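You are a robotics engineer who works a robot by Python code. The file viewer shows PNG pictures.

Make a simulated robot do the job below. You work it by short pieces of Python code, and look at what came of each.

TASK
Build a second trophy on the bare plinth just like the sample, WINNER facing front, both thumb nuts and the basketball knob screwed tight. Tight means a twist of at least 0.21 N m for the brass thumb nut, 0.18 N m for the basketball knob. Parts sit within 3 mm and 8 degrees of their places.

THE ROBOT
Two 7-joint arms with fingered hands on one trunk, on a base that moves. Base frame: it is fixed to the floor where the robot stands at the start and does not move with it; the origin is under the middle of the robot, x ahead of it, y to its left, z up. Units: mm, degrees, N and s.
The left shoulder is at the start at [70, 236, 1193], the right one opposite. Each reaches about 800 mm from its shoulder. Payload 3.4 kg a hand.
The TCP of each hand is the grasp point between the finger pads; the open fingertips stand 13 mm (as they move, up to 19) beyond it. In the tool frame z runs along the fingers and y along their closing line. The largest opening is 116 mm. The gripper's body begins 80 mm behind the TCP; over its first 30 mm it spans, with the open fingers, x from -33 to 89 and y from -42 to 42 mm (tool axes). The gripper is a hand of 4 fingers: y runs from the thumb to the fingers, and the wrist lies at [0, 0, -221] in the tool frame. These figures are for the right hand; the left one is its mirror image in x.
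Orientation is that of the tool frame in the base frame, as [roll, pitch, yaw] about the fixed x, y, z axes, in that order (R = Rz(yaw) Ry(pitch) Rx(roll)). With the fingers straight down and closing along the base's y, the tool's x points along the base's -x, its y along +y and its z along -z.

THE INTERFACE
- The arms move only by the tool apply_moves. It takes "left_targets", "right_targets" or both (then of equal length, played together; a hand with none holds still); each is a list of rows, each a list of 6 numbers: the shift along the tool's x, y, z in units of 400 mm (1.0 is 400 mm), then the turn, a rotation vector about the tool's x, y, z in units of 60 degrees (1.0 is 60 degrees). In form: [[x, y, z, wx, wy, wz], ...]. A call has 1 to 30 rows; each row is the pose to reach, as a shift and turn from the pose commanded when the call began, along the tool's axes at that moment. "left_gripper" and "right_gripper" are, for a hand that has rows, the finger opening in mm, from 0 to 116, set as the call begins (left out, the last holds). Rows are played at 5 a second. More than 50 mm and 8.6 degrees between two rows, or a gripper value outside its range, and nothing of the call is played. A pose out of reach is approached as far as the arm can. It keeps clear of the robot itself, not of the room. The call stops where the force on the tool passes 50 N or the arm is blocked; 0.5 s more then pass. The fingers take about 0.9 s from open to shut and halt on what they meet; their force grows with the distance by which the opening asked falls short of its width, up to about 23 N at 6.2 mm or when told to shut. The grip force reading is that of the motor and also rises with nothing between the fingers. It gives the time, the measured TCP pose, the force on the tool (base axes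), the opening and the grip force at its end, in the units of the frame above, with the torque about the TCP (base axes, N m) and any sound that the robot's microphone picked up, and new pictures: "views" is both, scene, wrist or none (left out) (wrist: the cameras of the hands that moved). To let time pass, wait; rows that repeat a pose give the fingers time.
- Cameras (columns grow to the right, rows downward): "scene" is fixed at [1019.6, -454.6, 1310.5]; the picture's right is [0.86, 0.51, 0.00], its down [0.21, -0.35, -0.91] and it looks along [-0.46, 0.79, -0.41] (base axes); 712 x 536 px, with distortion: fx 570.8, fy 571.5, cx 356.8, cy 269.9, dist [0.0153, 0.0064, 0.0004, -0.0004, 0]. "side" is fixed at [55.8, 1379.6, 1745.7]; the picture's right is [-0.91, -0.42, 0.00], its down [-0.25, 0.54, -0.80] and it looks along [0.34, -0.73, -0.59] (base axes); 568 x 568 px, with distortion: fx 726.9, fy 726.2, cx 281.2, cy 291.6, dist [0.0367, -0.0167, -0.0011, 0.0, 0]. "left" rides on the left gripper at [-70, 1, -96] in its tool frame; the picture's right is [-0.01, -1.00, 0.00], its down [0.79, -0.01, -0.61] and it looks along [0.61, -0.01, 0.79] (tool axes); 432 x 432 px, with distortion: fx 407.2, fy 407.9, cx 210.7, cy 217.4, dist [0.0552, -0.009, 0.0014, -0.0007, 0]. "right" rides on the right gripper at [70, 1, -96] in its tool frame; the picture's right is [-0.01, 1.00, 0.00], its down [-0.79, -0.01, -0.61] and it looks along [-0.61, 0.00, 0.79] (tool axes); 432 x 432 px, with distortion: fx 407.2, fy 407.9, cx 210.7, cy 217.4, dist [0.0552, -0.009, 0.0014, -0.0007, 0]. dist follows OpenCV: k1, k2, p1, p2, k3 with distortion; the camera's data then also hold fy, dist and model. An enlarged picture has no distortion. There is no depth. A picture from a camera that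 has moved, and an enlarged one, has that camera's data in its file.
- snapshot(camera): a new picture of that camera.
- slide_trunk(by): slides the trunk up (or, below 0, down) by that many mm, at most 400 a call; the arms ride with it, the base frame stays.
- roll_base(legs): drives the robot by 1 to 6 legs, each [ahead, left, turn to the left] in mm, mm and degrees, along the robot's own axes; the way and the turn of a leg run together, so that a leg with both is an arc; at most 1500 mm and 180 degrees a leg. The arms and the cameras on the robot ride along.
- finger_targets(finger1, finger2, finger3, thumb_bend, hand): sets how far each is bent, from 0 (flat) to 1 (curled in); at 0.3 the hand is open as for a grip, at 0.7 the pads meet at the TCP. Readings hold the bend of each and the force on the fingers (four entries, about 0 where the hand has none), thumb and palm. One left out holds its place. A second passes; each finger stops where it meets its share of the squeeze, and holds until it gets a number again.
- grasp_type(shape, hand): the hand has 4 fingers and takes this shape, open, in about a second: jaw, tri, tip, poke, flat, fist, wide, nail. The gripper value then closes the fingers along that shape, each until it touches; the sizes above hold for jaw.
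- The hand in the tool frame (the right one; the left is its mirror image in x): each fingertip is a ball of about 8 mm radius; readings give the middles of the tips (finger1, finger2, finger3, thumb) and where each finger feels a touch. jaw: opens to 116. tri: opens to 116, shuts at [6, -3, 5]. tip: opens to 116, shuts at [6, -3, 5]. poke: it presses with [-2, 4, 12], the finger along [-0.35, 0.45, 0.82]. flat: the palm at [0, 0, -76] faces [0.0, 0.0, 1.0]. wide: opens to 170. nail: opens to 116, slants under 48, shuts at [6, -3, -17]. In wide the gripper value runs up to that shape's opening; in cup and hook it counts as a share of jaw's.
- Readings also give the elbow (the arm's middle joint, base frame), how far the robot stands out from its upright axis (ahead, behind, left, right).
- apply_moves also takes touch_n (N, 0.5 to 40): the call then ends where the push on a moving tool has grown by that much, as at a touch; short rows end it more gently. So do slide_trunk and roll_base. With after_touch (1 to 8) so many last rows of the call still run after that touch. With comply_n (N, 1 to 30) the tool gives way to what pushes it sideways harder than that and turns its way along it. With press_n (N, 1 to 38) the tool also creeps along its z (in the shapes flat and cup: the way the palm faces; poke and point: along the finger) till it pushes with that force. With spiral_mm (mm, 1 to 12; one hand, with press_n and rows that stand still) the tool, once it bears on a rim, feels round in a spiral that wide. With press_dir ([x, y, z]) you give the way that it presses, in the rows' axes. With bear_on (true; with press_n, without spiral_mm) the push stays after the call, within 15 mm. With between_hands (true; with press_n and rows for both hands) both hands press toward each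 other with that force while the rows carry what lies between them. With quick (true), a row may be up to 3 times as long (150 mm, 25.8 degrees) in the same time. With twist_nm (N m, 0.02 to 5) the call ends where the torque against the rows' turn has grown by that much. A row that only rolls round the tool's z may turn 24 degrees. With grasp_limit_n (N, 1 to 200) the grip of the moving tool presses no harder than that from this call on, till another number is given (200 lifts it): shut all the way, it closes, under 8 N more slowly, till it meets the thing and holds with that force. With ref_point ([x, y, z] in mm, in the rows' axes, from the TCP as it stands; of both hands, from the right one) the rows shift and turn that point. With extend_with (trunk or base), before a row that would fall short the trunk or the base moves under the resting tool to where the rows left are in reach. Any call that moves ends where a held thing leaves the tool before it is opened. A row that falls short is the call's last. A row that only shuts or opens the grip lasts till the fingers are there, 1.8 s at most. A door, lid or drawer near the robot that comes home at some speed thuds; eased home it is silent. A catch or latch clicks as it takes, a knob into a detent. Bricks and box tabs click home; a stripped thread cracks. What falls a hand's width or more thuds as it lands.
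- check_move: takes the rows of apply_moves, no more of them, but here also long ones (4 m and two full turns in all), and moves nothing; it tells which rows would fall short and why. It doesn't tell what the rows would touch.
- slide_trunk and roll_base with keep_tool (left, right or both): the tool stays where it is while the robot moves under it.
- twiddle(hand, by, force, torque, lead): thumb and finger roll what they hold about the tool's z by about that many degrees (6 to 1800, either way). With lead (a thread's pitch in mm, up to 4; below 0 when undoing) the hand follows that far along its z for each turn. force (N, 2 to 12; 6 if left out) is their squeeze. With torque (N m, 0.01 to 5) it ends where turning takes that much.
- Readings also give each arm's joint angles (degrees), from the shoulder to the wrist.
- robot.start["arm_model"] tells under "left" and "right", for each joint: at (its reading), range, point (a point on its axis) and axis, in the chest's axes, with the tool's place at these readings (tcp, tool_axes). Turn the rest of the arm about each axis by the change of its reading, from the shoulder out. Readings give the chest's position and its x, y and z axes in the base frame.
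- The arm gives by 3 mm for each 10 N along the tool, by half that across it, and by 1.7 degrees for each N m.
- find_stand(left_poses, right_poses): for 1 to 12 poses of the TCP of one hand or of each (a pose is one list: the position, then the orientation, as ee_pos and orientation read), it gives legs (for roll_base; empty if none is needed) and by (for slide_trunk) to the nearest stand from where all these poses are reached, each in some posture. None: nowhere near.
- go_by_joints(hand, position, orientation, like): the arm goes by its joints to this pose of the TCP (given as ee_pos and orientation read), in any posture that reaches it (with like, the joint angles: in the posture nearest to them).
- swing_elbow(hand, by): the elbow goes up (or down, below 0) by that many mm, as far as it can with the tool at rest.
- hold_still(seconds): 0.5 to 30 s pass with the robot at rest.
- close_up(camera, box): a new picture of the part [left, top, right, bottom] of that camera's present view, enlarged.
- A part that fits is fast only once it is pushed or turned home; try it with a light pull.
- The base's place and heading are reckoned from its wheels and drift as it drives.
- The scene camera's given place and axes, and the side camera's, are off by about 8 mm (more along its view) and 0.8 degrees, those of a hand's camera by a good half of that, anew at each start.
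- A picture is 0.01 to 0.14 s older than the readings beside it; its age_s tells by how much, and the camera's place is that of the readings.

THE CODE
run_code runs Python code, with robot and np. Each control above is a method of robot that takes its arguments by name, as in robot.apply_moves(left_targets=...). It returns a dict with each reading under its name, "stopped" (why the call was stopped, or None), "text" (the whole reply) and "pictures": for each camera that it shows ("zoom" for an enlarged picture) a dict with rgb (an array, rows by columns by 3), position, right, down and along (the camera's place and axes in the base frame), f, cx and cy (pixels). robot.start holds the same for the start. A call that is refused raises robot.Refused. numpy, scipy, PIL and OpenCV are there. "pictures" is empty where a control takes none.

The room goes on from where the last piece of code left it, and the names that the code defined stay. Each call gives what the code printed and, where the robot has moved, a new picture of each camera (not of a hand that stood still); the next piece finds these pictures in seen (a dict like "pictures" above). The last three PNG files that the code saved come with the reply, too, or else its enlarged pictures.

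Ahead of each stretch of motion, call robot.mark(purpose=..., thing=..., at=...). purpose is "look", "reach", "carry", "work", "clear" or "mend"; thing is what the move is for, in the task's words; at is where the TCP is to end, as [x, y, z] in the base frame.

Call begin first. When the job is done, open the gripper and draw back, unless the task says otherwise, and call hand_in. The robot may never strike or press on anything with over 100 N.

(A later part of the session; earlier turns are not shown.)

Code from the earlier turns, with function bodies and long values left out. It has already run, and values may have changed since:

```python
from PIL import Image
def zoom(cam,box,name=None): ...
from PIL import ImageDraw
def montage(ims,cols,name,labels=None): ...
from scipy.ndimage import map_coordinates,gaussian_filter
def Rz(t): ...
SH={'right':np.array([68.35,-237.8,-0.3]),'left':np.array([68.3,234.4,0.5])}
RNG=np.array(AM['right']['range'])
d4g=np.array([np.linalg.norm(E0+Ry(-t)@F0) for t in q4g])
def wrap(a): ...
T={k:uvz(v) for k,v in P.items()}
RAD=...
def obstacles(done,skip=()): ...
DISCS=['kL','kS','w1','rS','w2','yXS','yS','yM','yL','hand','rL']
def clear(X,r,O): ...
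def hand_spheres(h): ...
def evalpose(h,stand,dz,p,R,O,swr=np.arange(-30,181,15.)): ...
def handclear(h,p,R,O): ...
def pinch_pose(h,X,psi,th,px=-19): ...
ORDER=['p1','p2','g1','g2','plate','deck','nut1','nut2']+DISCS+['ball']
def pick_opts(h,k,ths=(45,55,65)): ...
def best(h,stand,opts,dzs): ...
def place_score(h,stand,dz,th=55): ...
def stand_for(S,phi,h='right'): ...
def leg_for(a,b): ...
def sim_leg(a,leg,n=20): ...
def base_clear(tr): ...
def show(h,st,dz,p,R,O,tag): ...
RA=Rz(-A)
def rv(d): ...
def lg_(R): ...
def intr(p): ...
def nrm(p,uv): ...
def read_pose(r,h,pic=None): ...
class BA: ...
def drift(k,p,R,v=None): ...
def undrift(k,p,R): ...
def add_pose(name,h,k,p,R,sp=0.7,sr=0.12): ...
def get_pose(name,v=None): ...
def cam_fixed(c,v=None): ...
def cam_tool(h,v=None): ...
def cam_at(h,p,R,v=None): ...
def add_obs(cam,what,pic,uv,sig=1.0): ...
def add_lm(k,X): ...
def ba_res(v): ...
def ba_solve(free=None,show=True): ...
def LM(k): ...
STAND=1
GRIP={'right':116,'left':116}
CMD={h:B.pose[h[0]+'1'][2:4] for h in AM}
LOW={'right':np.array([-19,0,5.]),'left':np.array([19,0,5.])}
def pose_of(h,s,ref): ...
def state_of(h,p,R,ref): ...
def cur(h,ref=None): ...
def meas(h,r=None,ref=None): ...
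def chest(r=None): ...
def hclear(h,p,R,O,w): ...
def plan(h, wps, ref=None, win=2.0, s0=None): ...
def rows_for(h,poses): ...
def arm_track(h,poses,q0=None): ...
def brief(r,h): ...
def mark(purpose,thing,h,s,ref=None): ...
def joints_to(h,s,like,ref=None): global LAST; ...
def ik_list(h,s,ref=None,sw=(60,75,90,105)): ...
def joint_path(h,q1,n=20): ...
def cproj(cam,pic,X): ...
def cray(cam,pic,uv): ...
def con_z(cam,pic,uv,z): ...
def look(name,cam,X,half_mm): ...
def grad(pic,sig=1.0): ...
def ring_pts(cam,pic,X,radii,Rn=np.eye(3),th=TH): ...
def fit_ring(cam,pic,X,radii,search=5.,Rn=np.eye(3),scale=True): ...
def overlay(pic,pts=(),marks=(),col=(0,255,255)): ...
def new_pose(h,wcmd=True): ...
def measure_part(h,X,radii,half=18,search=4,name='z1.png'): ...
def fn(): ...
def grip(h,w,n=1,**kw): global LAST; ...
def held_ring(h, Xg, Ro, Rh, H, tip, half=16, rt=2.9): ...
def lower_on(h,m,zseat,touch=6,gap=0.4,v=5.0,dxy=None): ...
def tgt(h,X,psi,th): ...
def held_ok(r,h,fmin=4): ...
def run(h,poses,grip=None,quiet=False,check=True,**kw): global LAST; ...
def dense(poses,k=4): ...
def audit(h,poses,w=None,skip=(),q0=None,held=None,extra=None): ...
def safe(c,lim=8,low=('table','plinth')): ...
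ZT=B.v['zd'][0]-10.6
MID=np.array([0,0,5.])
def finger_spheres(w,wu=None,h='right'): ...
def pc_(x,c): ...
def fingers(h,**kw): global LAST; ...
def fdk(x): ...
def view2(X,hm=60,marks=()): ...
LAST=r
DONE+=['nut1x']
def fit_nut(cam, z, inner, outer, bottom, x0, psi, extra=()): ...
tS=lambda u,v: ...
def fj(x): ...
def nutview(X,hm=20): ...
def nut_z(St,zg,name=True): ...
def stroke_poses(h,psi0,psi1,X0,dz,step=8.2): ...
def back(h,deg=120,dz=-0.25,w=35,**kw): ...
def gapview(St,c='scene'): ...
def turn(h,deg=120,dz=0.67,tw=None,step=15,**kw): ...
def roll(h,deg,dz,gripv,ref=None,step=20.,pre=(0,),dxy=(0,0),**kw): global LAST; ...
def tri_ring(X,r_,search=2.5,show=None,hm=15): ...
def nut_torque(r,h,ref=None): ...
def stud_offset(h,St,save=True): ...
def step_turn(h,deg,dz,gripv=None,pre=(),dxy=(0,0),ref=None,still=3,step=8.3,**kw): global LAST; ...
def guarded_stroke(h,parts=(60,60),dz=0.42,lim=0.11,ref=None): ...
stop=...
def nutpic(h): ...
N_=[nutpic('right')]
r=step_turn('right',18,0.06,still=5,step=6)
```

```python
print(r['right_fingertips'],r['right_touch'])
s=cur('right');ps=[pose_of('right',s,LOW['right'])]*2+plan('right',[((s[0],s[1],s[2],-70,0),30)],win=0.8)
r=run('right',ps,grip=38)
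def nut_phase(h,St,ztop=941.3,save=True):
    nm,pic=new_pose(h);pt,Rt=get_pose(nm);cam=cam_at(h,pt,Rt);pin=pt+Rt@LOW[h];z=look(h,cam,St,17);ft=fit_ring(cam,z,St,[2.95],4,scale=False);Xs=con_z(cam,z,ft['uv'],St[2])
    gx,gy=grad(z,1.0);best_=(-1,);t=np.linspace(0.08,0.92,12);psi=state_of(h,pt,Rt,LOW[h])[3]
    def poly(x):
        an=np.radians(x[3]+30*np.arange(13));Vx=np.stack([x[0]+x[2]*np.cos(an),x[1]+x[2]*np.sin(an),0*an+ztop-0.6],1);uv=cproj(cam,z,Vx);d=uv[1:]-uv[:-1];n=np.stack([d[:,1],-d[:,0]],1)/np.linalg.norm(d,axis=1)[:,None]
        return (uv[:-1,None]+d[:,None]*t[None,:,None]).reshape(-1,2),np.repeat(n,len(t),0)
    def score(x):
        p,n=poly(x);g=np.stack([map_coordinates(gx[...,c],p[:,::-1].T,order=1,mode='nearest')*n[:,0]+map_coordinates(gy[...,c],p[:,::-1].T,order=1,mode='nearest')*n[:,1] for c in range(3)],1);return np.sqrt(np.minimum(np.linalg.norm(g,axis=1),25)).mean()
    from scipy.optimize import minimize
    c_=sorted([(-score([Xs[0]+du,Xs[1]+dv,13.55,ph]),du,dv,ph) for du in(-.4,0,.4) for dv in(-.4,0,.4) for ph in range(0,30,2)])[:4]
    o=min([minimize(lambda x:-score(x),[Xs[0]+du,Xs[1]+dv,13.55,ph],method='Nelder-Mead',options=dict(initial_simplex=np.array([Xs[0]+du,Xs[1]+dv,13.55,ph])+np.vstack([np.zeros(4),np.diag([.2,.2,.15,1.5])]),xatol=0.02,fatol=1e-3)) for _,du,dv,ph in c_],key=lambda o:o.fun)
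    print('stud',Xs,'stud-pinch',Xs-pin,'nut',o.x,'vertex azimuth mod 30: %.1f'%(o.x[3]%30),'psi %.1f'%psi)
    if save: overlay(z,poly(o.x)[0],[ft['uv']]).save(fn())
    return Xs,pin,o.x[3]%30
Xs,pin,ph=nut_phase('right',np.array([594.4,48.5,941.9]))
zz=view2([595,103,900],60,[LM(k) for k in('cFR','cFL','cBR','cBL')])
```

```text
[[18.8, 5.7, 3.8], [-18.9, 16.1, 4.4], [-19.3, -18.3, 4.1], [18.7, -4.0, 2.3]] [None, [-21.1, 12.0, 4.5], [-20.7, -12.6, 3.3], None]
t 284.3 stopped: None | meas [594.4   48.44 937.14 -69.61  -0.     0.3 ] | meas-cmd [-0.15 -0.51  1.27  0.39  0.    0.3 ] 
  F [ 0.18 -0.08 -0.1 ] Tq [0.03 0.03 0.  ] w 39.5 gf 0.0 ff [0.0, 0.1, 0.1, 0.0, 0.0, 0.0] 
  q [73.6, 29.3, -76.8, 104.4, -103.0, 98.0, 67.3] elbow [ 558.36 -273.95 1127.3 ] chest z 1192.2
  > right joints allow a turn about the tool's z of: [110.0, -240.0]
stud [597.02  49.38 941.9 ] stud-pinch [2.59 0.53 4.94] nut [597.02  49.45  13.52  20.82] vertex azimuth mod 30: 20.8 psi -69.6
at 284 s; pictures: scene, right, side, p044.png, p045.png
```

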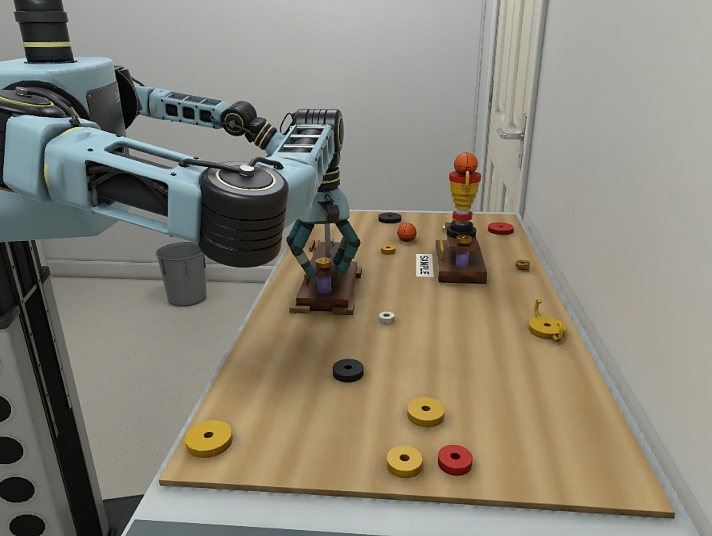

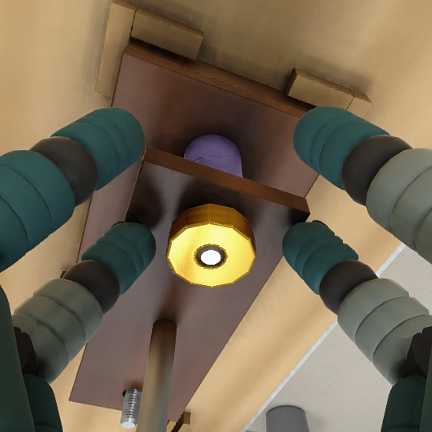

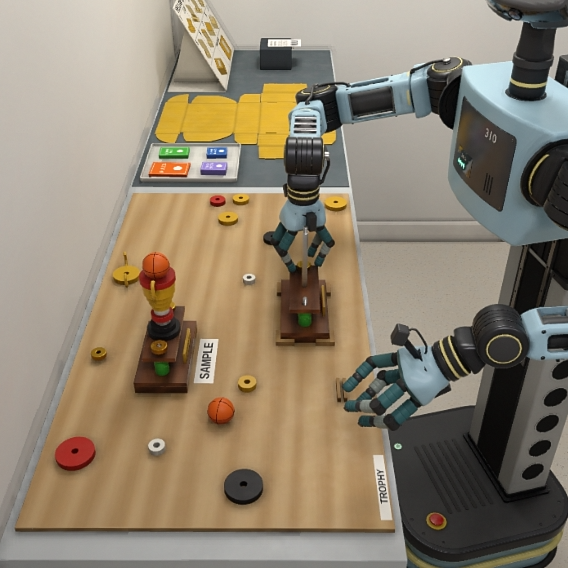

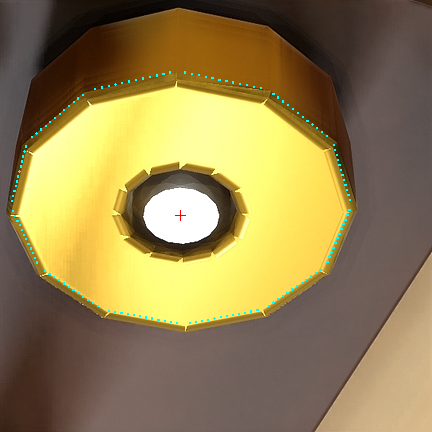

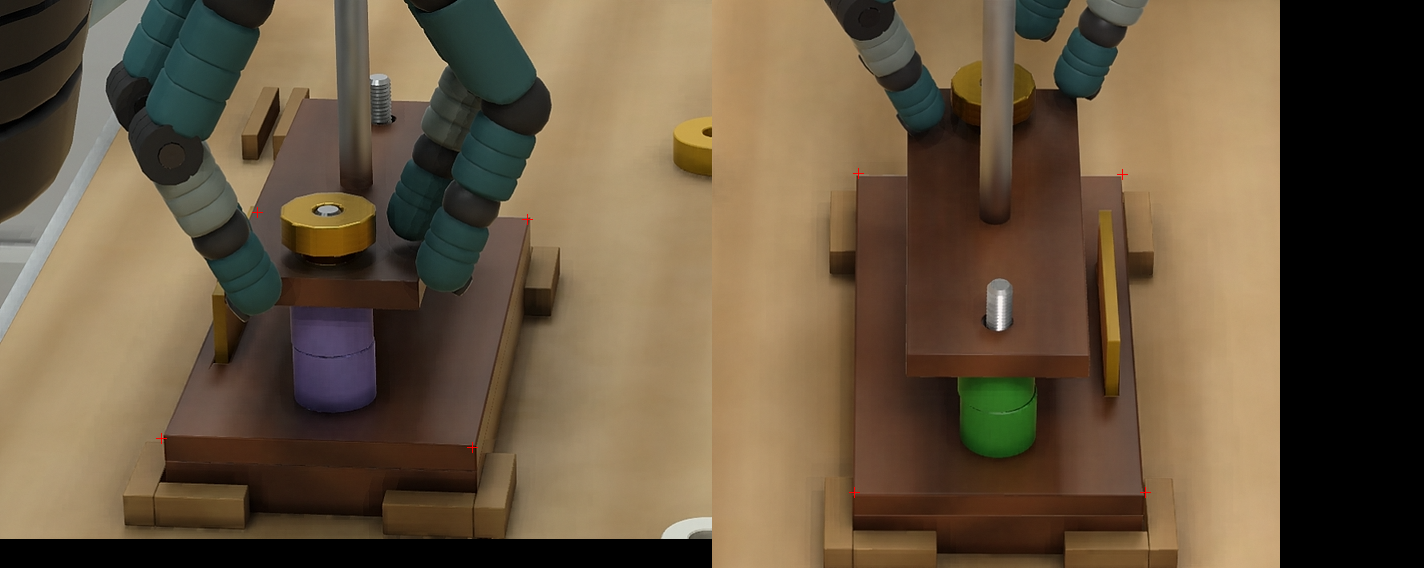

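```python
import inspect
ims=[]
for c in('scene','side','right'):
    p=robot.snapshot(camera=c)['pictures'][c];ims.append(Image.fromarray(p['rgb']))
montage(ims,3,fn())
print(LAST['text'])
```

```text
time_s: 284.3
left_ee_pos: [282.6, 649.0, 986.9]
left_orientation: [-179.5, 54.9, -155.0]
left_wrist_force: [-0.1, -1.2, -0.2]
left_ft_torque: [-0.02, -0.02, 0.0]
left_width: 24.0
left_grasp_force: 0.1
left_shape: jaw
left_bend: [0.62, 0.62, 0.63, 0.62]
left_finger forces: [0.0, 0.0, 0.0, 0.0, 0.0, 0.0]
left_fingertips: [[-19.1, 19.4, 4.1], [19.2, 19.3, 3.4], [18.9, -19.3, 4.1], [-18.4, -19.1, 3.8]]
left_joint angles: [102.2, 109.3, -115.3, 127.4, -110.2, 26.9, -79.5]
left_elbow: [-155.0, 442.5, 1165.0]
right_ee_pos: [535.0, 279.8, 942.2]
right_orientation: [-179.7, 0.0, -45.0]
right_wrist_force: [0.2, 0.0, -0.1]
right_ft_torque: [0.01, 0.04, 0.0]
right_width: 39.5
right_grasp_force: 0.0
right_shape: tip
right_bend: [0.57, 0.57, 0.57, 0.57]
right_finger forces: [0.0, 0.1, 0.1, 0.0, 0.0, 0.0]
right_fingertips: [[19.0, 27.1, 3.8], [-18.8, 28.0, 3.6], [-18.9, -27.6, 4.0], [19.0, -26.6, 3.6]]
right_joint angles: [73.6, 29.3, -76.8, 104.4, -103.0, 98.0, 67.3]
right_elbow: [621.8, -13.4, 1127.3]
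right joints allow a turn about the tool's z of: [110.0, -240.0]
trunk travel left (down, up): [-698.0, 242.0]
robot x, y, heading: [159.0, 52.6, 39.5]
stands out: [509.0, 263.0, 568.0, 408.0]
chest position: [162.0, 54.3, 1192.2]
chest axes: [[0.7693, 0.6389, -0.002], [-0.6389, 0.7693, -0.0011], [0.0008, 0.0021, 1.0]]
at 284 s; pictures: none, as the robot has not moved
```

```python
import os
print(os.getcwd()); L=sorted([f for f in os.listdir('.') if f.endswith('.png')],key=os.path.getmtime); print(L[-5:],len(L))
print([Image.open(f).size for f in L[-3:]])
```

```text
/workdir/runs/start0
['p042.png', 'p043.png', 'p044.png', 'p045.png', 'p046.png'] 51
[(432, 432), (1424, 568), (2136, 568)]
at 284 s; pictures: none, as the robot has not moved
```

View /workdir/runs/start0/p046.png

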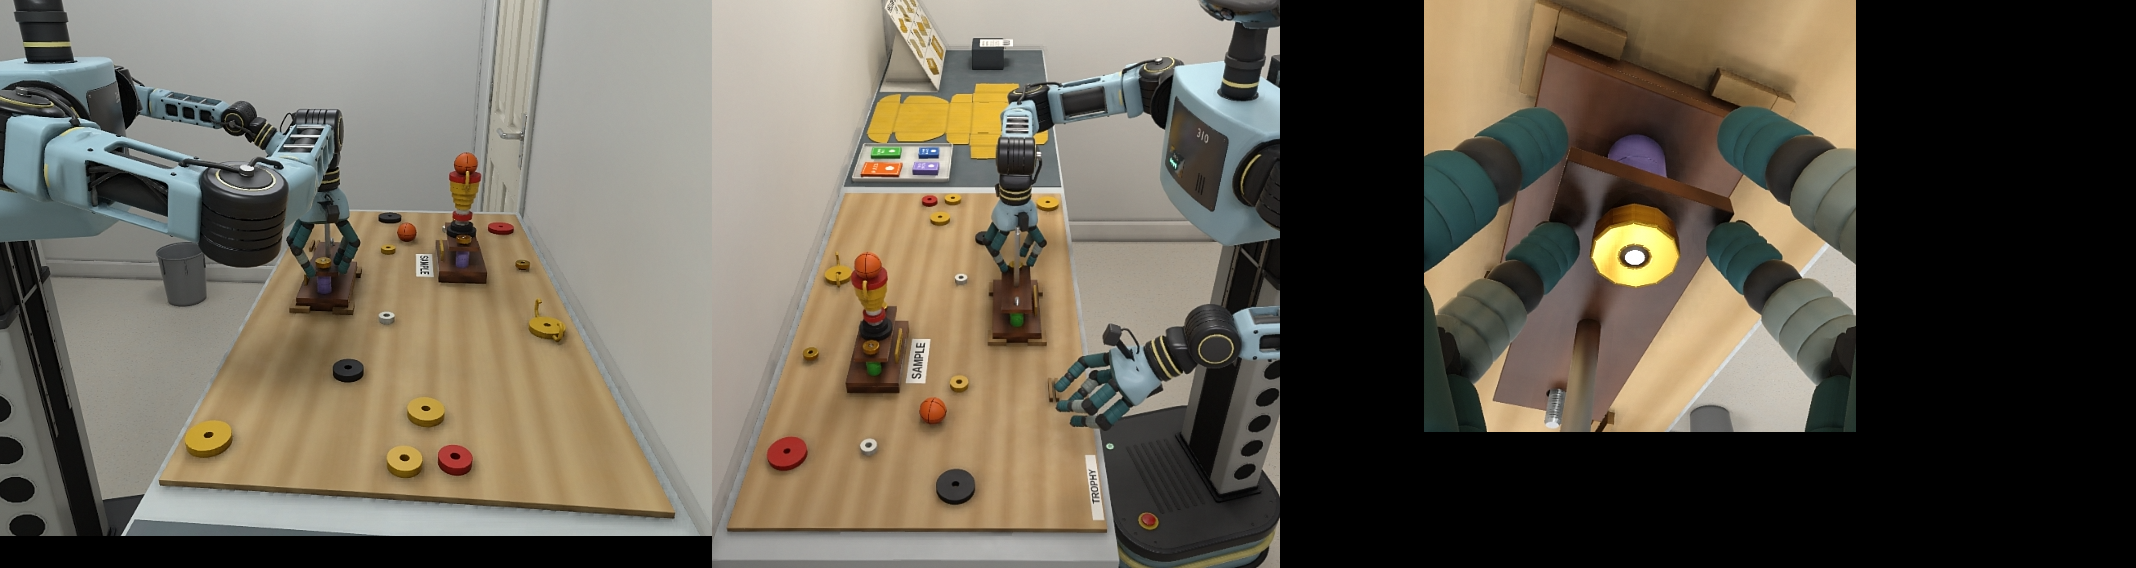

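```python
h='right'
Xs,pin,ph0=nut_phase(h,np.array([596.5,49.3,941.9]),save=False)
d=(Xs-pin)[:2];s=cur(h);s1=s.copy();s1[:2]+=d;s1[3]=-62
mark('work','brass thumb nut',h,s1)
r=run(h,plan(h,[(s1,6)],win=0.6),quiet=True,check=False)
Xs,pin,ph=nut_phase(h,Xs)
print(cur(h),meas(h))
```

```text
stud [597.02  49.38 941.9 ] stud-pinch [2.59 0.53 4.94] nut [597.01  49.46  13.52  20.82] vertex azimuth mod 30: 20.8 psi -69.6
stud [595.73  49.95 941.9 ] stud-pinch [-0.77  1.2   4.98] nut [595.37  50.37  13.35  21.13] vertex azimuth mod 30: 21.1 psi -61.8
[597.14  49.48 935.87 -62.    -0.     0.  ] [595.85  49.01 936.91 -61.81   0.1   -0.1 ]
at 285 s; pictures: scene, right, side, p047.png
```

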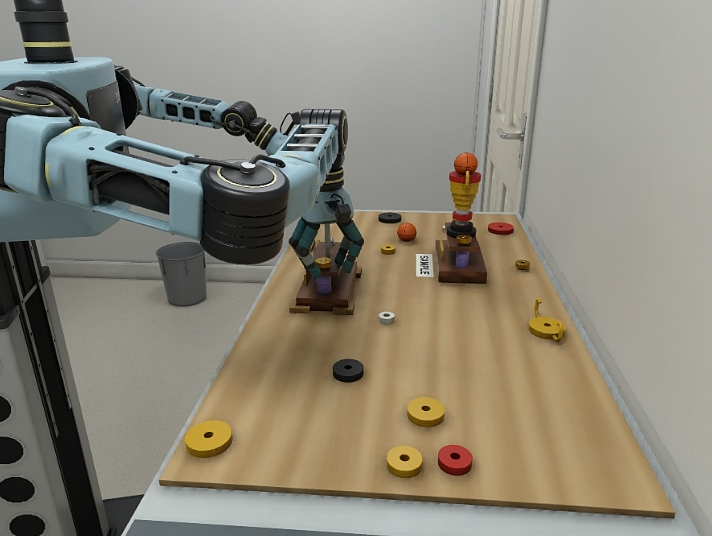

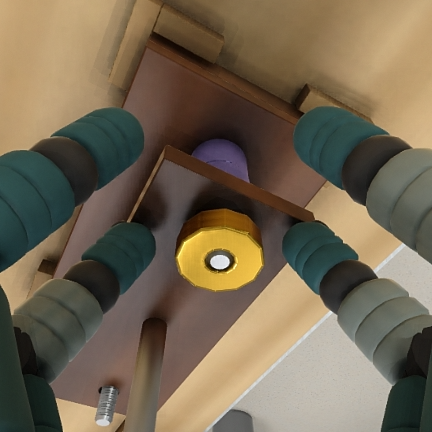

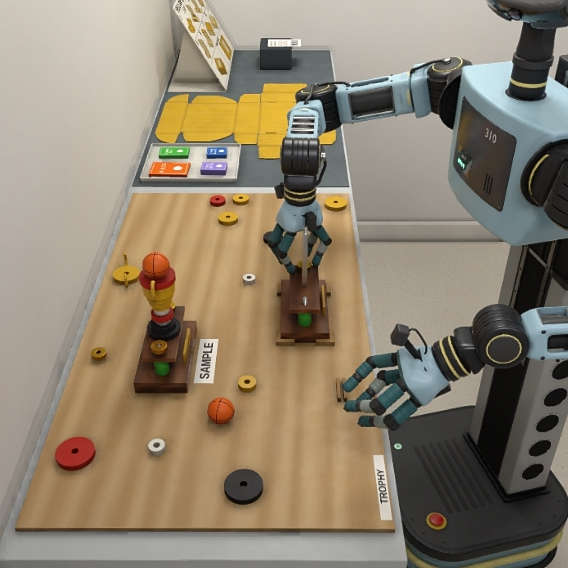

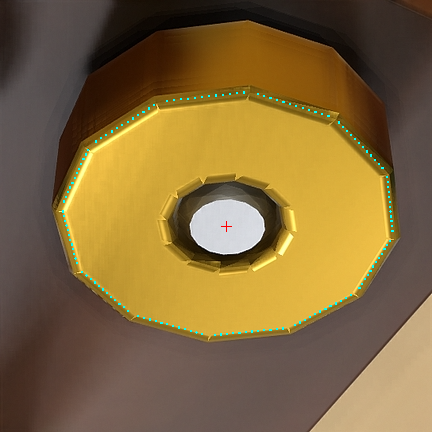

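```python
r=step_turn(h,33,0.1,gripv=0,pre=(0.2,0.4,0.6,0.8,1.0,1.2,1.4,1.6,1.8),dxy=(-0.6,0.9),still=0,grasp_limit_n=200)
print(r[h+'_ft_torque'],r[h+'_width'],r[h+'_fingertips'])
im1=nutpic(h)
r=grip(h,38)
Xs,pin,ph=nut_phase(h,Xs);im1.save(fn())
```

```text
t 288.3 psi -95 F [-1.16 -0.12 -2.4 ] axis torque 0.328 ff [0.0, 23.3, 22.4, 0.0, 0.1] m-c [-0.72 -0.59  0.2   0.99]
[-0.06, -0.02, 0.35] 5.1 [[20.1, 6.0, 4.4], [-19.1, 19.4, 4.4], [-19.3, -17.9, 4.4], [18.2, -4.3, 4.7]]
t 289.4 stopped: None | meas [596.48  49.76 938.01 -94.41   0.1   -0.1 ] | meas-cmd [-0.06 -0.62  2.24  0.59  0.1  -0.1 ] 
  F [ 0.06 -0.58 -0.6 ] Tq [ 0.02 -0.01 -0.02] w 37.4 gf 0.1 ff [0.0, 0.0, 0.0, 0.0, 0.0, 0.1] 
  q [72.1, 28.9, -75.4, 105.4, -103.7, 99.5, 92.9] elbow [ 556.36 -269.94 1119.5 ] chest z 1192.2
  > right joints allow a turn about the tool's z of: [80.0, -260.0]
  tips [[19.2, 27.1, 5.1], [-18.9, 26.0, 4.9], [-19.3, -28.1, 5.0], [19.8, -27.3, 4.1]] None
stud [595.06  49.35 941.9 ] stud-pinch [-1.29 -0.55  4.34] nut [595.5   49.9   13.7    6.97] vertex azimuth mod 30: 7.0 psi -94.5
at 289 s; pictures: scene, right, side, p048.png, p049.png
```

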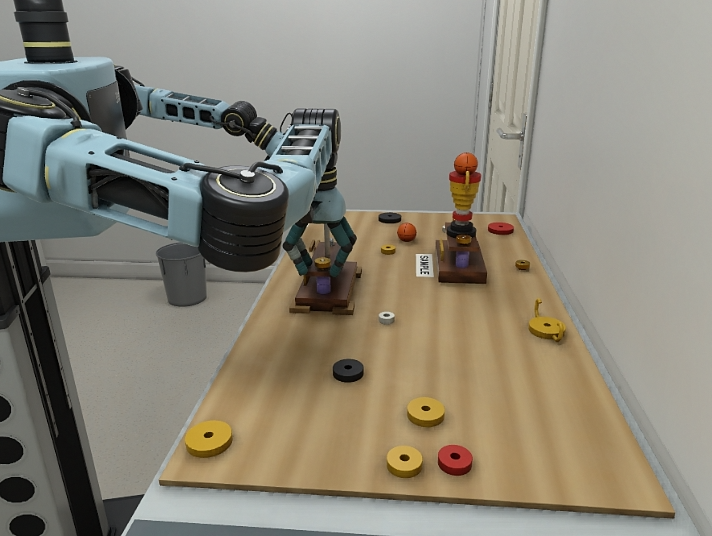

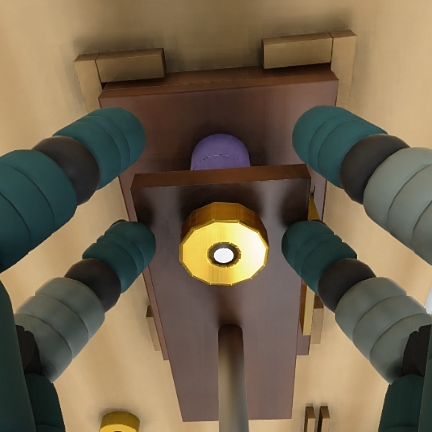

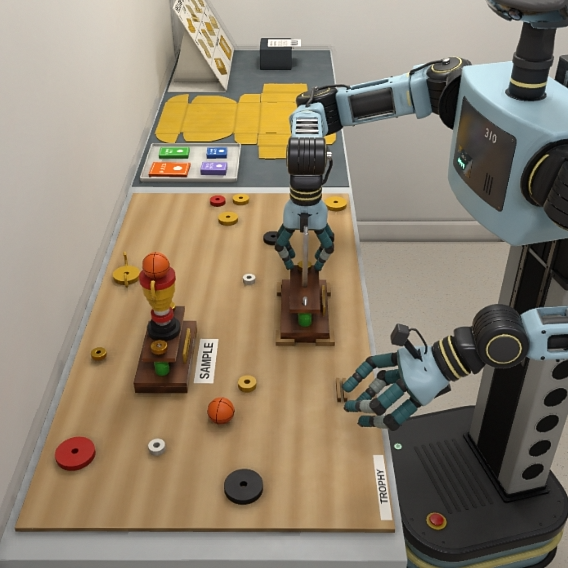

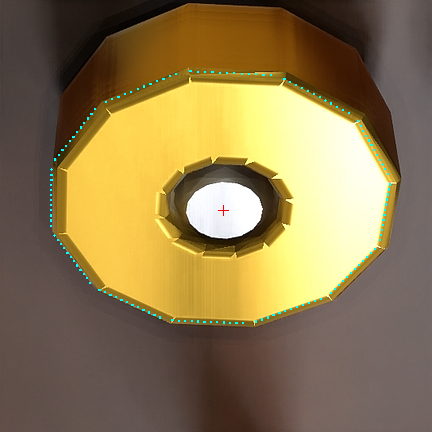

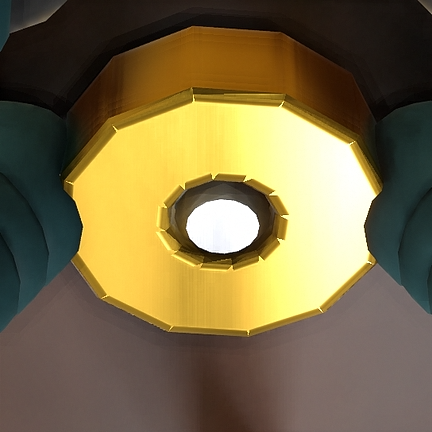

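```python
DONE=[k for k in DONE if k!='nut1x']+['nut1']
print(RNG,RAD,DISCS,ORDER,SH,d4g[0],d4g[-1])
O=obstacles(DONE,skip=['nut2'])
h='left'
for th in (25,35,45,55,65):
    print(th,[ (psi,round(hclear(h,*pose_of(h,[969.6,232.3,868.6,psi,th],LOW[h]),{k:v for k,v in O.items() if k!='table'},42)[0])) for psi in range(-100,-29,10)])
def umax(phi,m=25): k=abs(np.cos(np.radians(phi)))+abs(np.sin(np.radians(phi)));return 462-(135*k+100)-m
opts=[]
for th in (35,45,50,55,60,65):
    for psi in range(-100,-29,5):
        p,R=pose_of(h,[969.6,232.3,868.6,psi,th],LOW[h])
        if hclear(h,p,R,{k:v for k,v in O.items() if k!='table'},42)[0]>10: opts.append((psi,th,p,R,O))
print(len(opts))
for phi in (-20,-30,-40,-50,-60):
    print(phi,round(umax(phi)),[(v0,best(h,(umax(phi),v0,phi),opts,(-150,-75,0))) for v0 in (120,180,240,300)])
```

```text
[[ -66.  170.]
 [ -23.  147.]
 [-147.  147.]
 [   2.  144.]
 [-164.  164.]
 [-115.  115.]
 [-172.  172.]] {'yL': 26.8, 'yM': 23.3, 'yS': 19.9, 'rS': 19, 'kS': 21.9, 'w1': 13, 'w2': 13, 'g1': 12, 'g2': 12, 'p1': 12, 'p2': 12, 'yXS': 15.9, 'kL': 28.8, 'rL': 29.9, 'hand': 27.8, 'nut1': 13.4, 'nut2': 13.4, 'ball': 20} ['kL', 'kS', 'w1', 'rS', 'w2', 'yXS', 'yS', 'yM', 'yL', 'hand', 'rL'] ['p1', 'p2', 'g1', 'g2', 'plate', 'deck', 'nut1', 'nut2', 'kL', 'kS', 'w1', 'rS', 'w2', 'yXS', 'yS', 'yM', 'yL', 'hand', 'rL', 'ball'] {'right': array([  68.35, -237.8 ,   -0.3 ]), 'left': array([ 68.3, 234.4,   0.5])} 579.7470927167759 234.5476655800587
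25 [(-100, -4), (-90, -2), (-80, -4), (-70, -4), (-60, -3), (-50, 0), (-40, -1), (-30, -13)]
35 [(-100, -5), (-90, -2), (-80, -2), (-70, -1), (-60, 2), (-50, 6), (-40, -10), (-30, -26)]
45 [(-100, -10), (-90, -2), (-80, 0), (-70, 2), (-60, 7), (-50, 12), (-40, -8), (-30, -30)]
55 [(-100, -15), (-90, -2), (-80, 1), (-70, 6), (-60, 7), (-50, 4), (-40, -4), (-30, -15)]
65 [(-100, -19), (-90, -2), (-80, 3), (-70, 5), (-60, 3), (-50, -8), (-40, -18), (-30, -24)]
1
-20 164 [(120, (9, -50, 45, -75, -15, 573)), (180, (9, -50, 45, -75, -30, 573)), (240, (8, -50, 45, -150, -30, 574)), (300, (-99,))]
-30 153 [(120, (9, -50, 45, 0, 15, 570)), (180, (9, -50, 45, 0, -30, 567)), (240, (9, -50, 45, 0, -30, 571)), (300, (9, -50, 45, -75, -30, 565))]
-40 147 [(120, (9, -50, 45, 0, 15, 554)), (180, (9, -50, 45, 0, 0, 548)), (240, (9, -50, 45, 0, -30, 548)), (300, (9, -50, 45, 0, -30, 555))]
-50 147 [(120, (9, -50, 45, 0, 30, 542)), (180, (9, -50, 45, 0, 15, 532)), (240, (9, -50, 45, 0, 0, 527)), (300, (9, -50, 45, 0, -30, 530))]
-60 153 [(120, (9, -50, 45, 0, 45, 535)), (180, (9, -50, 45, 0, 30, 520)), (240, (9, -50, 45, 0, 0, 511)), (300, (9, -50, 45, 0, -15, 509))]
at 289 s; pictures: none, as the robot has not moved
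```

```python
O2={k:v for k,v in O.items() if k!='table'}
for h,sg in(('left',-1),('right',1)):
  print(h)
  for th in (35,45,55):
    row=[]
    for psi in range(40,91,10):
        p,R=pose_of(h,[969.6,232.3,868.6,sg*psi,th],LOW[h]);a=hclear(h,p,R,{k:v for k,v in O2.items() if k!='wall'},38);b=hclear(h,p,R,{'wall':O2['wall']},38)
        row.append('%d: %s %d|w %d'%(sg*psi,a[1],a[0],b[0]))
    print(th,'  '.join(row))
ims=[]
for c in('scene','side'):
    cf=cam_fixed(c);z=look(c,cf,np.array([990,232,880.]),110)
    mk=[cproj(cf,z,np.array([u,v,ZT])) for u in(1010,1030,1050,1070) for v in(130,232,330)]
    ims.append(overlay(z,marks=mk))
montage(ims,2,fn())
```

```text
left
35 -40: shand -9|w 12  -50: shand 9|w 6  -60: splinth 17|w 2  -70: splinth 16|w 0  -80: splinth 18|w -1  -90: splinth 20|w 0
45 -40: shand -7|w 19  -50: splinth 13|w 12  -60: splinth 12|w 7  -70: splinth 12|w 3  -80: splinth 14|w 0  -90: splinth 18|w 0
55 -40: sdeck -3|w 23  -50: sdeck 3|w 18  -60: splinth 7|w 12  -70: splinth 8|w 6  -80: splinth 11|w 2  -90: splinth 16|w 0
right
35 40: shand -2|w 12  50: shand 17|w 6  60: splinth 17|w 2  70: splinth 16|w 0  80: splinth 18|w -1  90: splinth 20|w 0
45 40: shand 4|w 19  50: splinth 13|w 12  60: splinth 12|w 7  70: splinth 12|w 3  80: splinth 14|w 0  90: splinth 18|w 0
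55 40: sdeck -1|w 23  50: sdeck 3|w 18  60: splinth 7|w 12  70: splinth 8|w 6  80: splinth 11|w 2  90: splinth 16|w 0
at 289 s; pictures: p050.png
```

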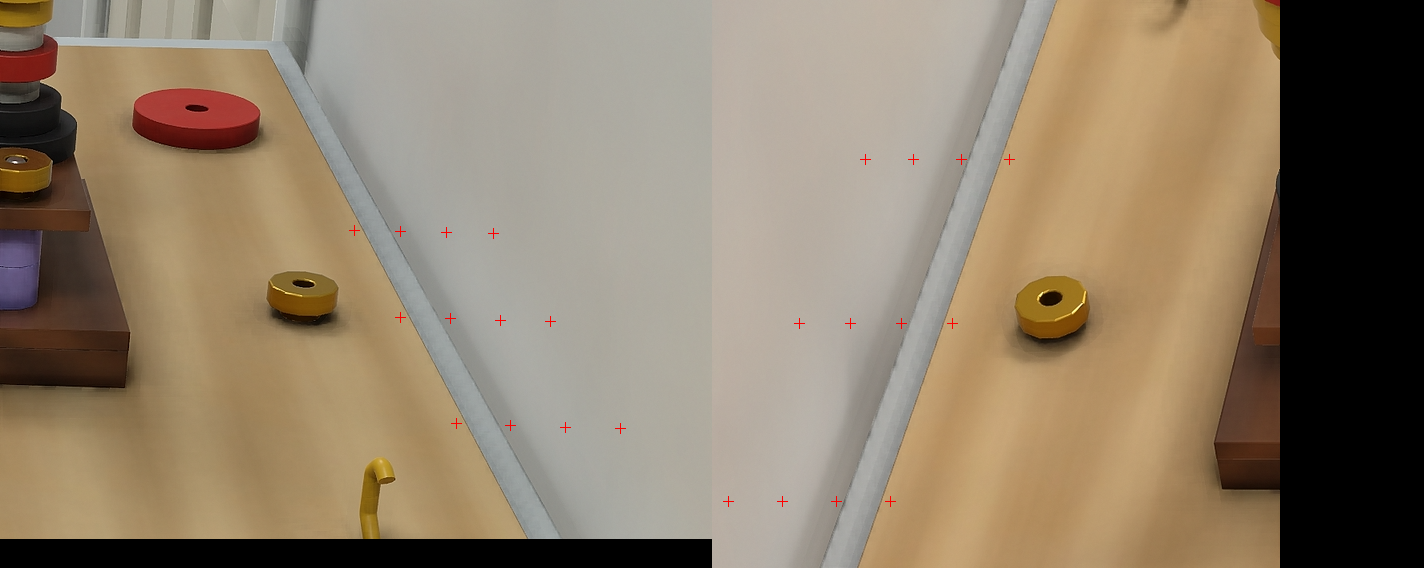

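```python
import time
def mk_opts(h,k,psis,ths,w=None,lim=10):
    done=ORDER[:ORDER.index(k)];O=obstacles(done,skip=[k,'handles'] if k=='hand' else [k]);w=w or 2*RAD[k]+14;L=[]
    for th in ths:
        for psi in psis:
            p,R=pose_of(h,[T[k][0],T[k][1],(ZT+9.3) if k!='ball' else 877.6,psi,th],LOW[h] if k!='ball' else MID)
            if hclear(h,p,R,{a:b for a,b in O.items() if a!='table'},w)[0]>lim: L.append((psi,th,p,R,O))
    return L
OP={}
OP['nut2']=('left',mk_opts('left','nut2',(-50,-53,-56),(45,),38,8))
for k in('kL','w2','yXS','rL'): OP[k]=('left',mk_opts('left',k,range(-60,61,15),(45,55)))
OP['ball']=('left',mk_opts('left','ball',range(-90,181,45),(0,)))
for k in('kS','w1','rS','yS','yM','yL'): OP[k]=('right',mk_opts('right',k,range(-60,61,15),(45,55)))
OP['hand']=('left',mk_opts('left','hand',(-40,-45,-50,-55,-60),(45,55),lim=3))
print({k:len(v[1]) for k,v in OP.items()})
t0=time.time()
for phi in(-22,-27,-32):
    for v0 in(70,110,150):
        st=(round(umax(phi)),v0,phi);print(st,{k:best(h_,st,o,(-100,))[0] for k,(h_,o) in OP.items()})
print(time.time()-t0)
```

```text
{'nut2': 3, 'kL': 18, 'w2': 16, 'yXS': 12, 'rL': 16, 'ball': 7, 'kS': 18, 'w1': 4, 'rS': 6, 'yS': 18, 'yM': 18, 'yL': 18, 'hand': 10}
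(161, 70, -22) {'nut2': 9, 'kL': 33, 'w2': 51, 'yXS': 23, 'rL': 59, 'ball': 34, 'kS': 60, 'w1': 39, 'rS': 52, 'yS': 65, 'yM': 56, 'yL': 44, 'hand': 26}
(161, 110, -22) {'nut2': 9, 'kL': 34, 'w2': 54, 'yXS': 21, 'rL': 68, 'ball': 35, 'kS': 61, 'w1': 43, 'rS': 44, 'yS': 65, 'yM': 58, 'yL': 50, 'hand': 22}
(161, 150, -22) {'nut2': 12, 'kL': 34, 'w2': 56, 'yXS': 21, 'rL': 68, 'ball': 29, 'kS': 59, 'w1': 47, 'rS': 27, 'yS': 62, 'yM': 59, 'yL': 48, 'hand': -99}
(155, 70, -27) {'nut2': 13, 'kL': 33, 'w2': 44, 'yXS': 20, 'rL': 64, 'ball': 35, 'kS': 58, 'w1': 29, 'rS': 22, 'yS': 55, 'yM': 46, 'yL': 50, 'hand': 28}
(155, 110, -27) {'nut2': 14, 'kL': 31, 'w2': 44, 'yXS': 22, 'rL': 68, 'ball': 35, 'kS': 60, 'w1': 33, 'rS': 6, 'yS': 56, 'yM': 47, 'yL': 50, 'hand': 25}
(155, 150, -27) {'nut2': 17, 'kL': 31, 'w2': 47, 'yXS': 21, 'rL': 69, 'ball': 35, 'kS': 61, 'w1': 37, 'rS': -99, 'yS': 56, 'yM': 49, 'yL': 54, 'hand': 20}
(151, 70, -32) {'nut2': 14, 'kL': 32, 'w2': 38, 'yXS': 20, 'rL': 66, 'ball': 35, 'kS': 52, 'w1': 20, 'rS': -99, 'yS': 44, 'yM': 34, 'yL': 53, 'hand': 25}
(151, 110, -32) {'nut2': 18, 'kL': 30, 'w2': 38, 'yXS': 19, 'rL': 67, 'ball': 35, 'kS': 54, 'w1': 26, 'rS': -99, 'yS': 45, 'yM': 36, 'yL': 52, 'hand': 26}
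(151, 150, -32) {'nut2': 18, 'kL': 30, 'w2': 39, 'yXS': 22, 'rL': 67, 'ball': 35, 'kS': 57, 'w1': 32, 'rS': -99, 'yS': 43, 'yM': 37, 'yL': 57, 'hand': 25}
3.6736791133880615
at 289 s; pictures: none, as the robot has not moved
```

```python
O=obstacles(DONE,skip=['nut2']);h='left'
def ev(h,st,dz,s,O,ref=None,sw=np.arange(30,151,15.)):
    r=evalpose(h,st,dz,*pose_of(h,s,LOW[h] if ref is None else ref),O,sw)
    return '-' if r is None else '%d(sw%d D%d ac%d)'%(r[0],r[2],r[3],r[4])
for st in[(150,200,-35),(147,260,-42),(163,90,-20)]:
    print('STAND',st)
    for dz in(-100,0,100):
        print(' dz',dz,'pick',ev(h,st,dz,[969.6,232.3,868.6,-60,50],O))
        print('    place',[(psi,ev(h,st,dz,[595,158.5,940,psi,50],O)) for psi in(-45,-60,-75,-90,-110)])
        print('    screw',[(psi,ev(h,st,dz,[595,158.5,937,psi,0],O)) for psi in(30,90,150)])
print('hand clearance when placing:',[(psi,round(hclear(h,*pose_of(h,[595,158.5,941,psi,50],LOW[h]),obstacles(DONE,skip=['nut2','sL','deck']),38)[0])) for psi in range(-150,1,15)])
```

```text
STAND (150, 200, -35)
 dz -100 pick 29(sw30 D553 ac44)
    place [(-45, '-'), (-60, '-'), (-75, '-'), (-90, '14(sw60 D256 ac56)'), (-110, '27(sw60 D312 ac64)')]
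    screw [(30, '23(sw105 D335 ac69)'), (90, '21(sw105 D316 ac72)'), (150, '24(sw105 D309 ac68)')]
 dz 0 pick 9(sw30 D573 ac41)
    place [(-45, '-'), (-60, '-'), (-75, '10(sw30 D236 ac93)'), (-90, '18(sw30 D273 ac72)'), (-110, '31(sw60 D326 ac124)')]
    screw [(30, '28(sw90 D329 ac69)'), (90, '27(sw90 D310 ac72)'), (150, '25(sw90 D303 ac68)')]
 dz 100 pick -
    place [(-45, '14(sw30 D253 ac151)'), (-60, '17(sw30 D267 ac157)'), (-75, '22(sw30 D291 ac162)'), (-90, '30(sw30 D322 ac159)'), (-110, '41(sw60 D368 ac124)')]
    screw [(30, '37(sw90 D353 ac69)'), (90, '33(sw90 D336 ac72)'), (150, '31(sw90 D329 ac68)')]
STAND (147, 260, -42)
 dz -100 pick 29(sw30 D538 ac44)
    place [(-45, '-'), (-60, '-'), (-75, '-'), (-90, '13(sw60 D250 ac55)'), (-110, '26(sw60 D305 ac63)')]
    screw [(30, '24(sw105 D345 ac69)'), (90, '22(sw105 D326 ac72)'), (150, '26(sw105 D321 ac68)')]
 dz 0 pick 29(sw30 D560 ac44)
    place [(-45, '-'), (-60, '-'), (-75, '-'), (-90, '17(sw30 D267 ac57)'), (-110, '29(sw45 D320 ac82)')]
    screw [(30, '28(sw90 D340 ac69)'), (90, '28(sw90 D321 ac72)'), (150, '28(sw90 D315 ac68)')]
 dz 100 pick -
    place [(-45, '15(sw30 D260 ac151)'), (-60, '17(sw30 D268 ac157)'), (-75, '22(sw30 D288 ac162)'), (-90, '28(sw30 D317 ac154)'), (-110, '39(sw45 D362 ac124)')]
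    screw [(30, '37(sw90 D363 ac69)'), (90, '35(sw90 D346 ac72)'), (150, '34(sw90 D340 ac68)')]
STAND (163, 90, -20)
 dz -100 pick -
    place [(-45, '-'), (-60, '-'), (-75, '12(sw30 D247 ac25)'), (-90, '22(sw60 D289 ac77)'), (-110, '35(sw75 D343 ac124)')]
    screw [(30, '26(sw105 D333 ac69)'), (90, '22(sw105 D315 ac72)'), (150, '25(sw105 D303 ac68)')]
 dz 0 pick -
    place [(-45, '-'), (-60, '-'), (-75, '16(sw30 D265 ac108)'), (-90, '25(sw45 D304 ac115)'), (-110, '38(sw75 D356 ac124)')]
    screw [(30, '28(sw90 D328 ac69)'), (90, '26(sw90 D309 ac72)'), (150, '24(sw90 D297 ac68)')]
 dz 100 pick -
    place [(-45, '16(sw30 D261 ac151)'), (-60, '21(sw30 D284 ac157)'), (-75, '28(sw30 D315 ac162)'), (-90, '36(sw45 D349 ac163)'), (-110, '48(sw75 D395 ac124)')]
    screw [(30, '37(sw90 D352 ac69)'), (90, '32(sw90 D334 ac72)'), (150, '30(sw90 D324 ac68)')]
hand clearance when placing: [(-150, 5), (-135, 6), (-120, 11), (-105, 19), (-90, 28), (-75, 19), (-60, 10), (-45, 6), (-30, 5), (-15, 0), (0, -12)]
at 289 s; pictures: none, as the robot has not moved
```

```python
def base_outline(st,z,hs=235,rc=100):
    P=[]
    for k,(sx,sy) in enumerate([(1,1),(-1,1),(-1,-1),(1,-1)]):
        for a in np.linspace(0,90,10): P.append([sx*(hs-rc)+rc*np.cos(np.radians(90*k+a)),sy*(hs-rc)+rc*np.sin(np.radians(90*k+a))])
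    P=np.array(P+[P[0]]);P=np.concatenate([np.linspace(a,b,max(2,int(np.linalg.norm(b-a)/12)),endpoint=False) for a,b in zip(P[:-1],P[1:])])
    P=P@Rz(np.radians(st[2]))[:2,:2].T+st[:2];return np.c_[P,np.full(len(P),z)]
cf=cam_fixed('side');z=zoom('side',[330,330,568,568]);im=Image.fromarray(z['rgb']);d=ImageDraw.Draw(im)
for zz,col in((150,(255,0,0)),(250,(0,255,0))):
    for u,v in cproj(cf,z,base_outline(np.array([164.2,-20,15.3]),zz)): d.ellipse([u-1,v-1,u+1,v+1],fill=col)
cs=cam_fixed('scene');z2=zoom('scene',[0,250,380,536])
montage([im,Image.fromarray(z2['rgb'])],2,fn());print(cf[0],cs[0],robot.start.keys())
```

```text
[ 630.76 1223.41 1743.34] [ 737.02 -847.72 1314.55] dict_keys(['stopped', 'text', 'time_s', 'left_ee_pos', 'left_orientation', 'left_wrist_force', 'left_ft_torque', 'left_width', 'left_grasp_force', 'left_shape', 'left_bend', 'left_finger forces', 'left_fingertips', 'left_joint angles', 'left_elbow', 'right_ee_pos', 'right_orientation', 'right_wrist_force', 'right_ft_torque', 'right_width', 'right_grasp_force', 'right_shape', 'right_bend', 'right_finger forces', 'right_fingertips', 'right_joint angles', 'right_elbow', 'trunk travel left (down, up)', 'robot x, y, heading', 'stands out', 'chest position', 'chest axes', 'pictures', 'arm_model'])
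at 289 s; pictures: p051.png
```

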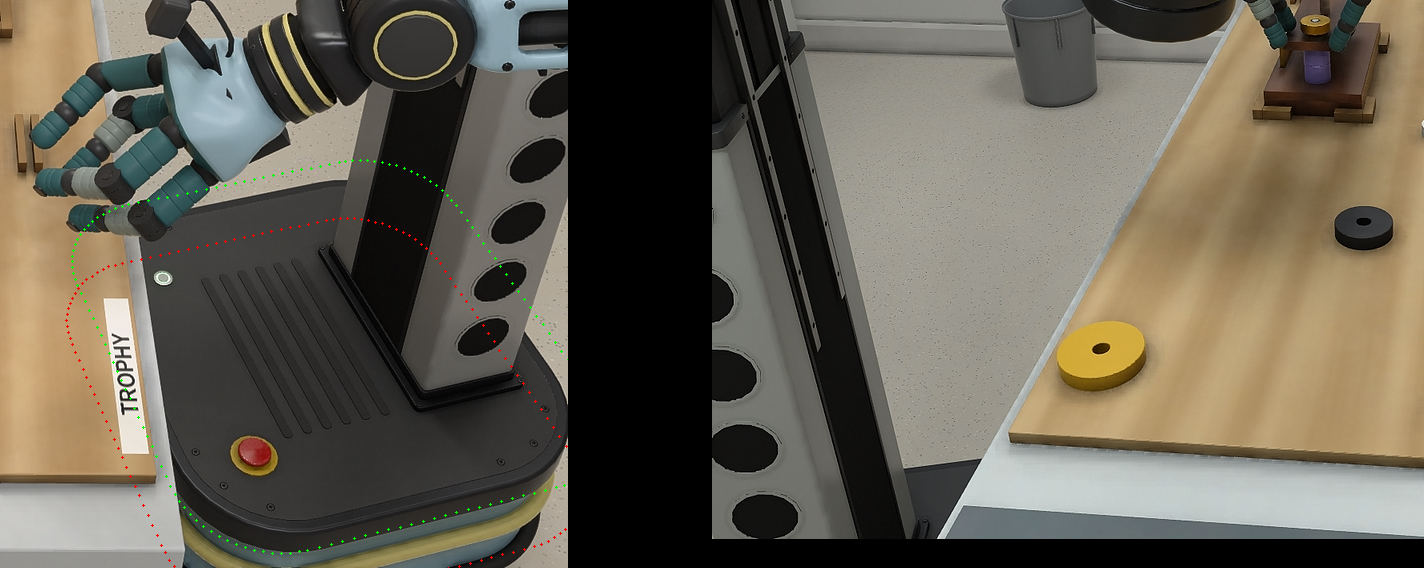

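```python
px=[(168,430),(178,475),(200,505),(235,523),(280,531),(330,526),(420,508),(500,490),(545,468),(565,435),(565,400),(550,365),(340,182),(200,208)]
for zz in(200,230,260,290):
    P=np.array([con_z(cf,z,p_,zz) for p_ in px]);Q=(P[:,:2]-[164.2,-20])@Rz(np.radians(15.3))[:2,:2]
    print(zz,np.round(Q).astype(int).tolist(),'diag',np.round((Q[:6].sum(1)/1.414).max()))
print(robot.start['stands out'])
```

```text
200 [[193, 37], [204, 92], [197, 131], [171, 160], [131, 180], [80, 187], [-18, 192], [-108, 194], [-167, 183], [-210, 152], [-235, 112], [-245, 66], [-151, -248], [32, -252]] diag 234.0
230 [[204, 58], [215, 111], [208, 149], [183, 177], [143, 197], [93, 205], [-3, 209], [-91, 211], [-149, 200], [-191, 170], [-215, 131], [-226, 86], [-133, -222], [47, -226]] diag 255.0
260 [[216, 78], [227, 130], [219, 168], [194, 195], [156, 215], [107, 222], [13, 226], [-73, 229], [-130, 217], [-171, 188], [-196, 150], [-206, 106], [-115, -196], [61, -200]] diag 275.0
290 [[227, 98], [238, 149], [230, 186], [206, 213], [169, 232], [121, 239], [28, 244], [-56, 246], [-112, 235], [-152, 206], [-176, 168], [-186, 125], [-97, -171], [76, -174]] diag 296.0
[395.0, 263.0, 543.0, 321.0]
at 289 s; pictures: none, as the robot has not moved
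```

```python
def resample(ps,n):
    if len(ps)>=n: return ps
    return ps+[ps[-1]]*(n-len(ps))
def run2(P,grips={},quiet=False,**kw):
    global LAST
    n=max(len(p) for p in P.values());P={h:resample(list(p),n) for h,p in P.items()}
    for a_ in range(0,n,30):
        args={h+'_targets':rows_for(h,p[a_:a_+30]) for h,p in P.items()}
        c=robot.check_move(**args)
        if 'fall short' in c['text'] or 'every row is in reach' not in c['text']: print(c['text']);raise RuntimeError('not in reach')
        for h,w in grips.items(): args[h+'_gripper']=float(w);GRIP[h]=w
        r=robot.apply_moves(**args,**kw);LAST=r
        for h,p in P.items(): CMD[h]=read_pose(r,h) if r['stopped'] else undrift(STAND,*p[a_:a_+30][-1])
        if r['stopped']: break
    if not quiet or r['stopped']:
        for h in P: brief(r,h)
    return r
def carry_state(s,a,b):
    # state s at stand a -> where it rides to at stand b
    s=np.array(s,float);q=Rz(np.radians(b[2]-a[2]))[:2,:2]@(s[:2]-np.array(a[:2]))+b[:2];o=s.copy();o[:2]=q;o[3]+=b[2]-a[2];return o
def base_now():
    x,y,hd=LAST['robot x, y, heading'];p,R=drift(STAND,RA@np.array([x,y,0.]),RA@Rz(np.radians(hd)));return np.array([p[0],p[1],np.degrees(np.arctan2(R[1,0],R[0,0]))])
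st1=base_now();stA=np.array([148,265,-43.]);print(st1)
leg=leg_for(st1,stA);tr=sim_leg(st1,leg);print('leg',leg,base_clear(tr),np.round(tr[::4]))
sL=carry_state([880,400,1000,-60,50],stA,st1);print(sL,cur('left'),cur('right'))
s=cur('right')
PR=plan('right',[([s[0],s[1]-4,s[2]+25,s[3],0],16),([620,-20,1010,-60,0],36),([710,-47,1030,35,55],45)],win=2)
PL=plan('left',[(sL,16)],win=3)
cR=audit('right',PR,w=38,skip=['sR','deck']);cL=audit('left',PL,w=38)
for h,s_ in(('left',sL),('right',[710,-47,1030,35,55])):
    O=obstacles(DONE);print(h,[(round(x[0]),x[1]) for x in [hclear(h,*pose_of(h,carry_state(s_,st1,t_),LOW[h]),O,116) for t_ in tr[::3].tolist()+[tr[-1]]]])
```

```text
[164.57 -19.27  14.89]
leg [np.float64(-88.84222257277217), np.float64(283.64291230690003), np.float64(-57.88997807519386)] (23, -18) [[157.  -7.  12.]
 [133.  48.   0.]
 [121. 106. -11.]
 [120. 165. -23.]
 [132. 223. -34.]]
[ 439.32  672.52 1000.     -2.11   50.  ] [519.1  470.   969.44  -0.    55.     0.  ] [596.54  50.38 935.77 -95.    -0.     0.  ]
rows 22 hand: rod 11.5 (row 0.0), plate 32.2 (row 0.0), plinth 49.3 (row 0.0), table 72.3 (row 0.0), w1 95.3 (row 0.0)
  arm clear 74, joint margin 5, D 285..399, end q [  64.   68.  -66.  133. -138.   57.  -37.] sw 81.0
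rows 17 hand: table 102.5 (row 0.0), kL 170.3 (row 0.0), ball 205.3 (row 0.0), yXS 226.6 (row 0.0), plinth 251.5 (row 0.0)
  arm clear 230, joint margin 17, D 310..466, end q [ 100.  107. -102.   84.  -54.   51. -144.] sw 90.0
left [(133, 'table'), (133, 'table'), (133, 'table'), (122, 'kL'), (123, 'kL'), (106, 'ball'), (75, 'shand'), (53, 'shand')]
right [(108, 'sR'), (117, 'sR'), (133, 'sR'), (155, 'sR'), (158, 'yL'), (157, 'yL'), (163, 'table'), (164, 'table')]
at 289 s; pictures: none, as the robot has not moved
```

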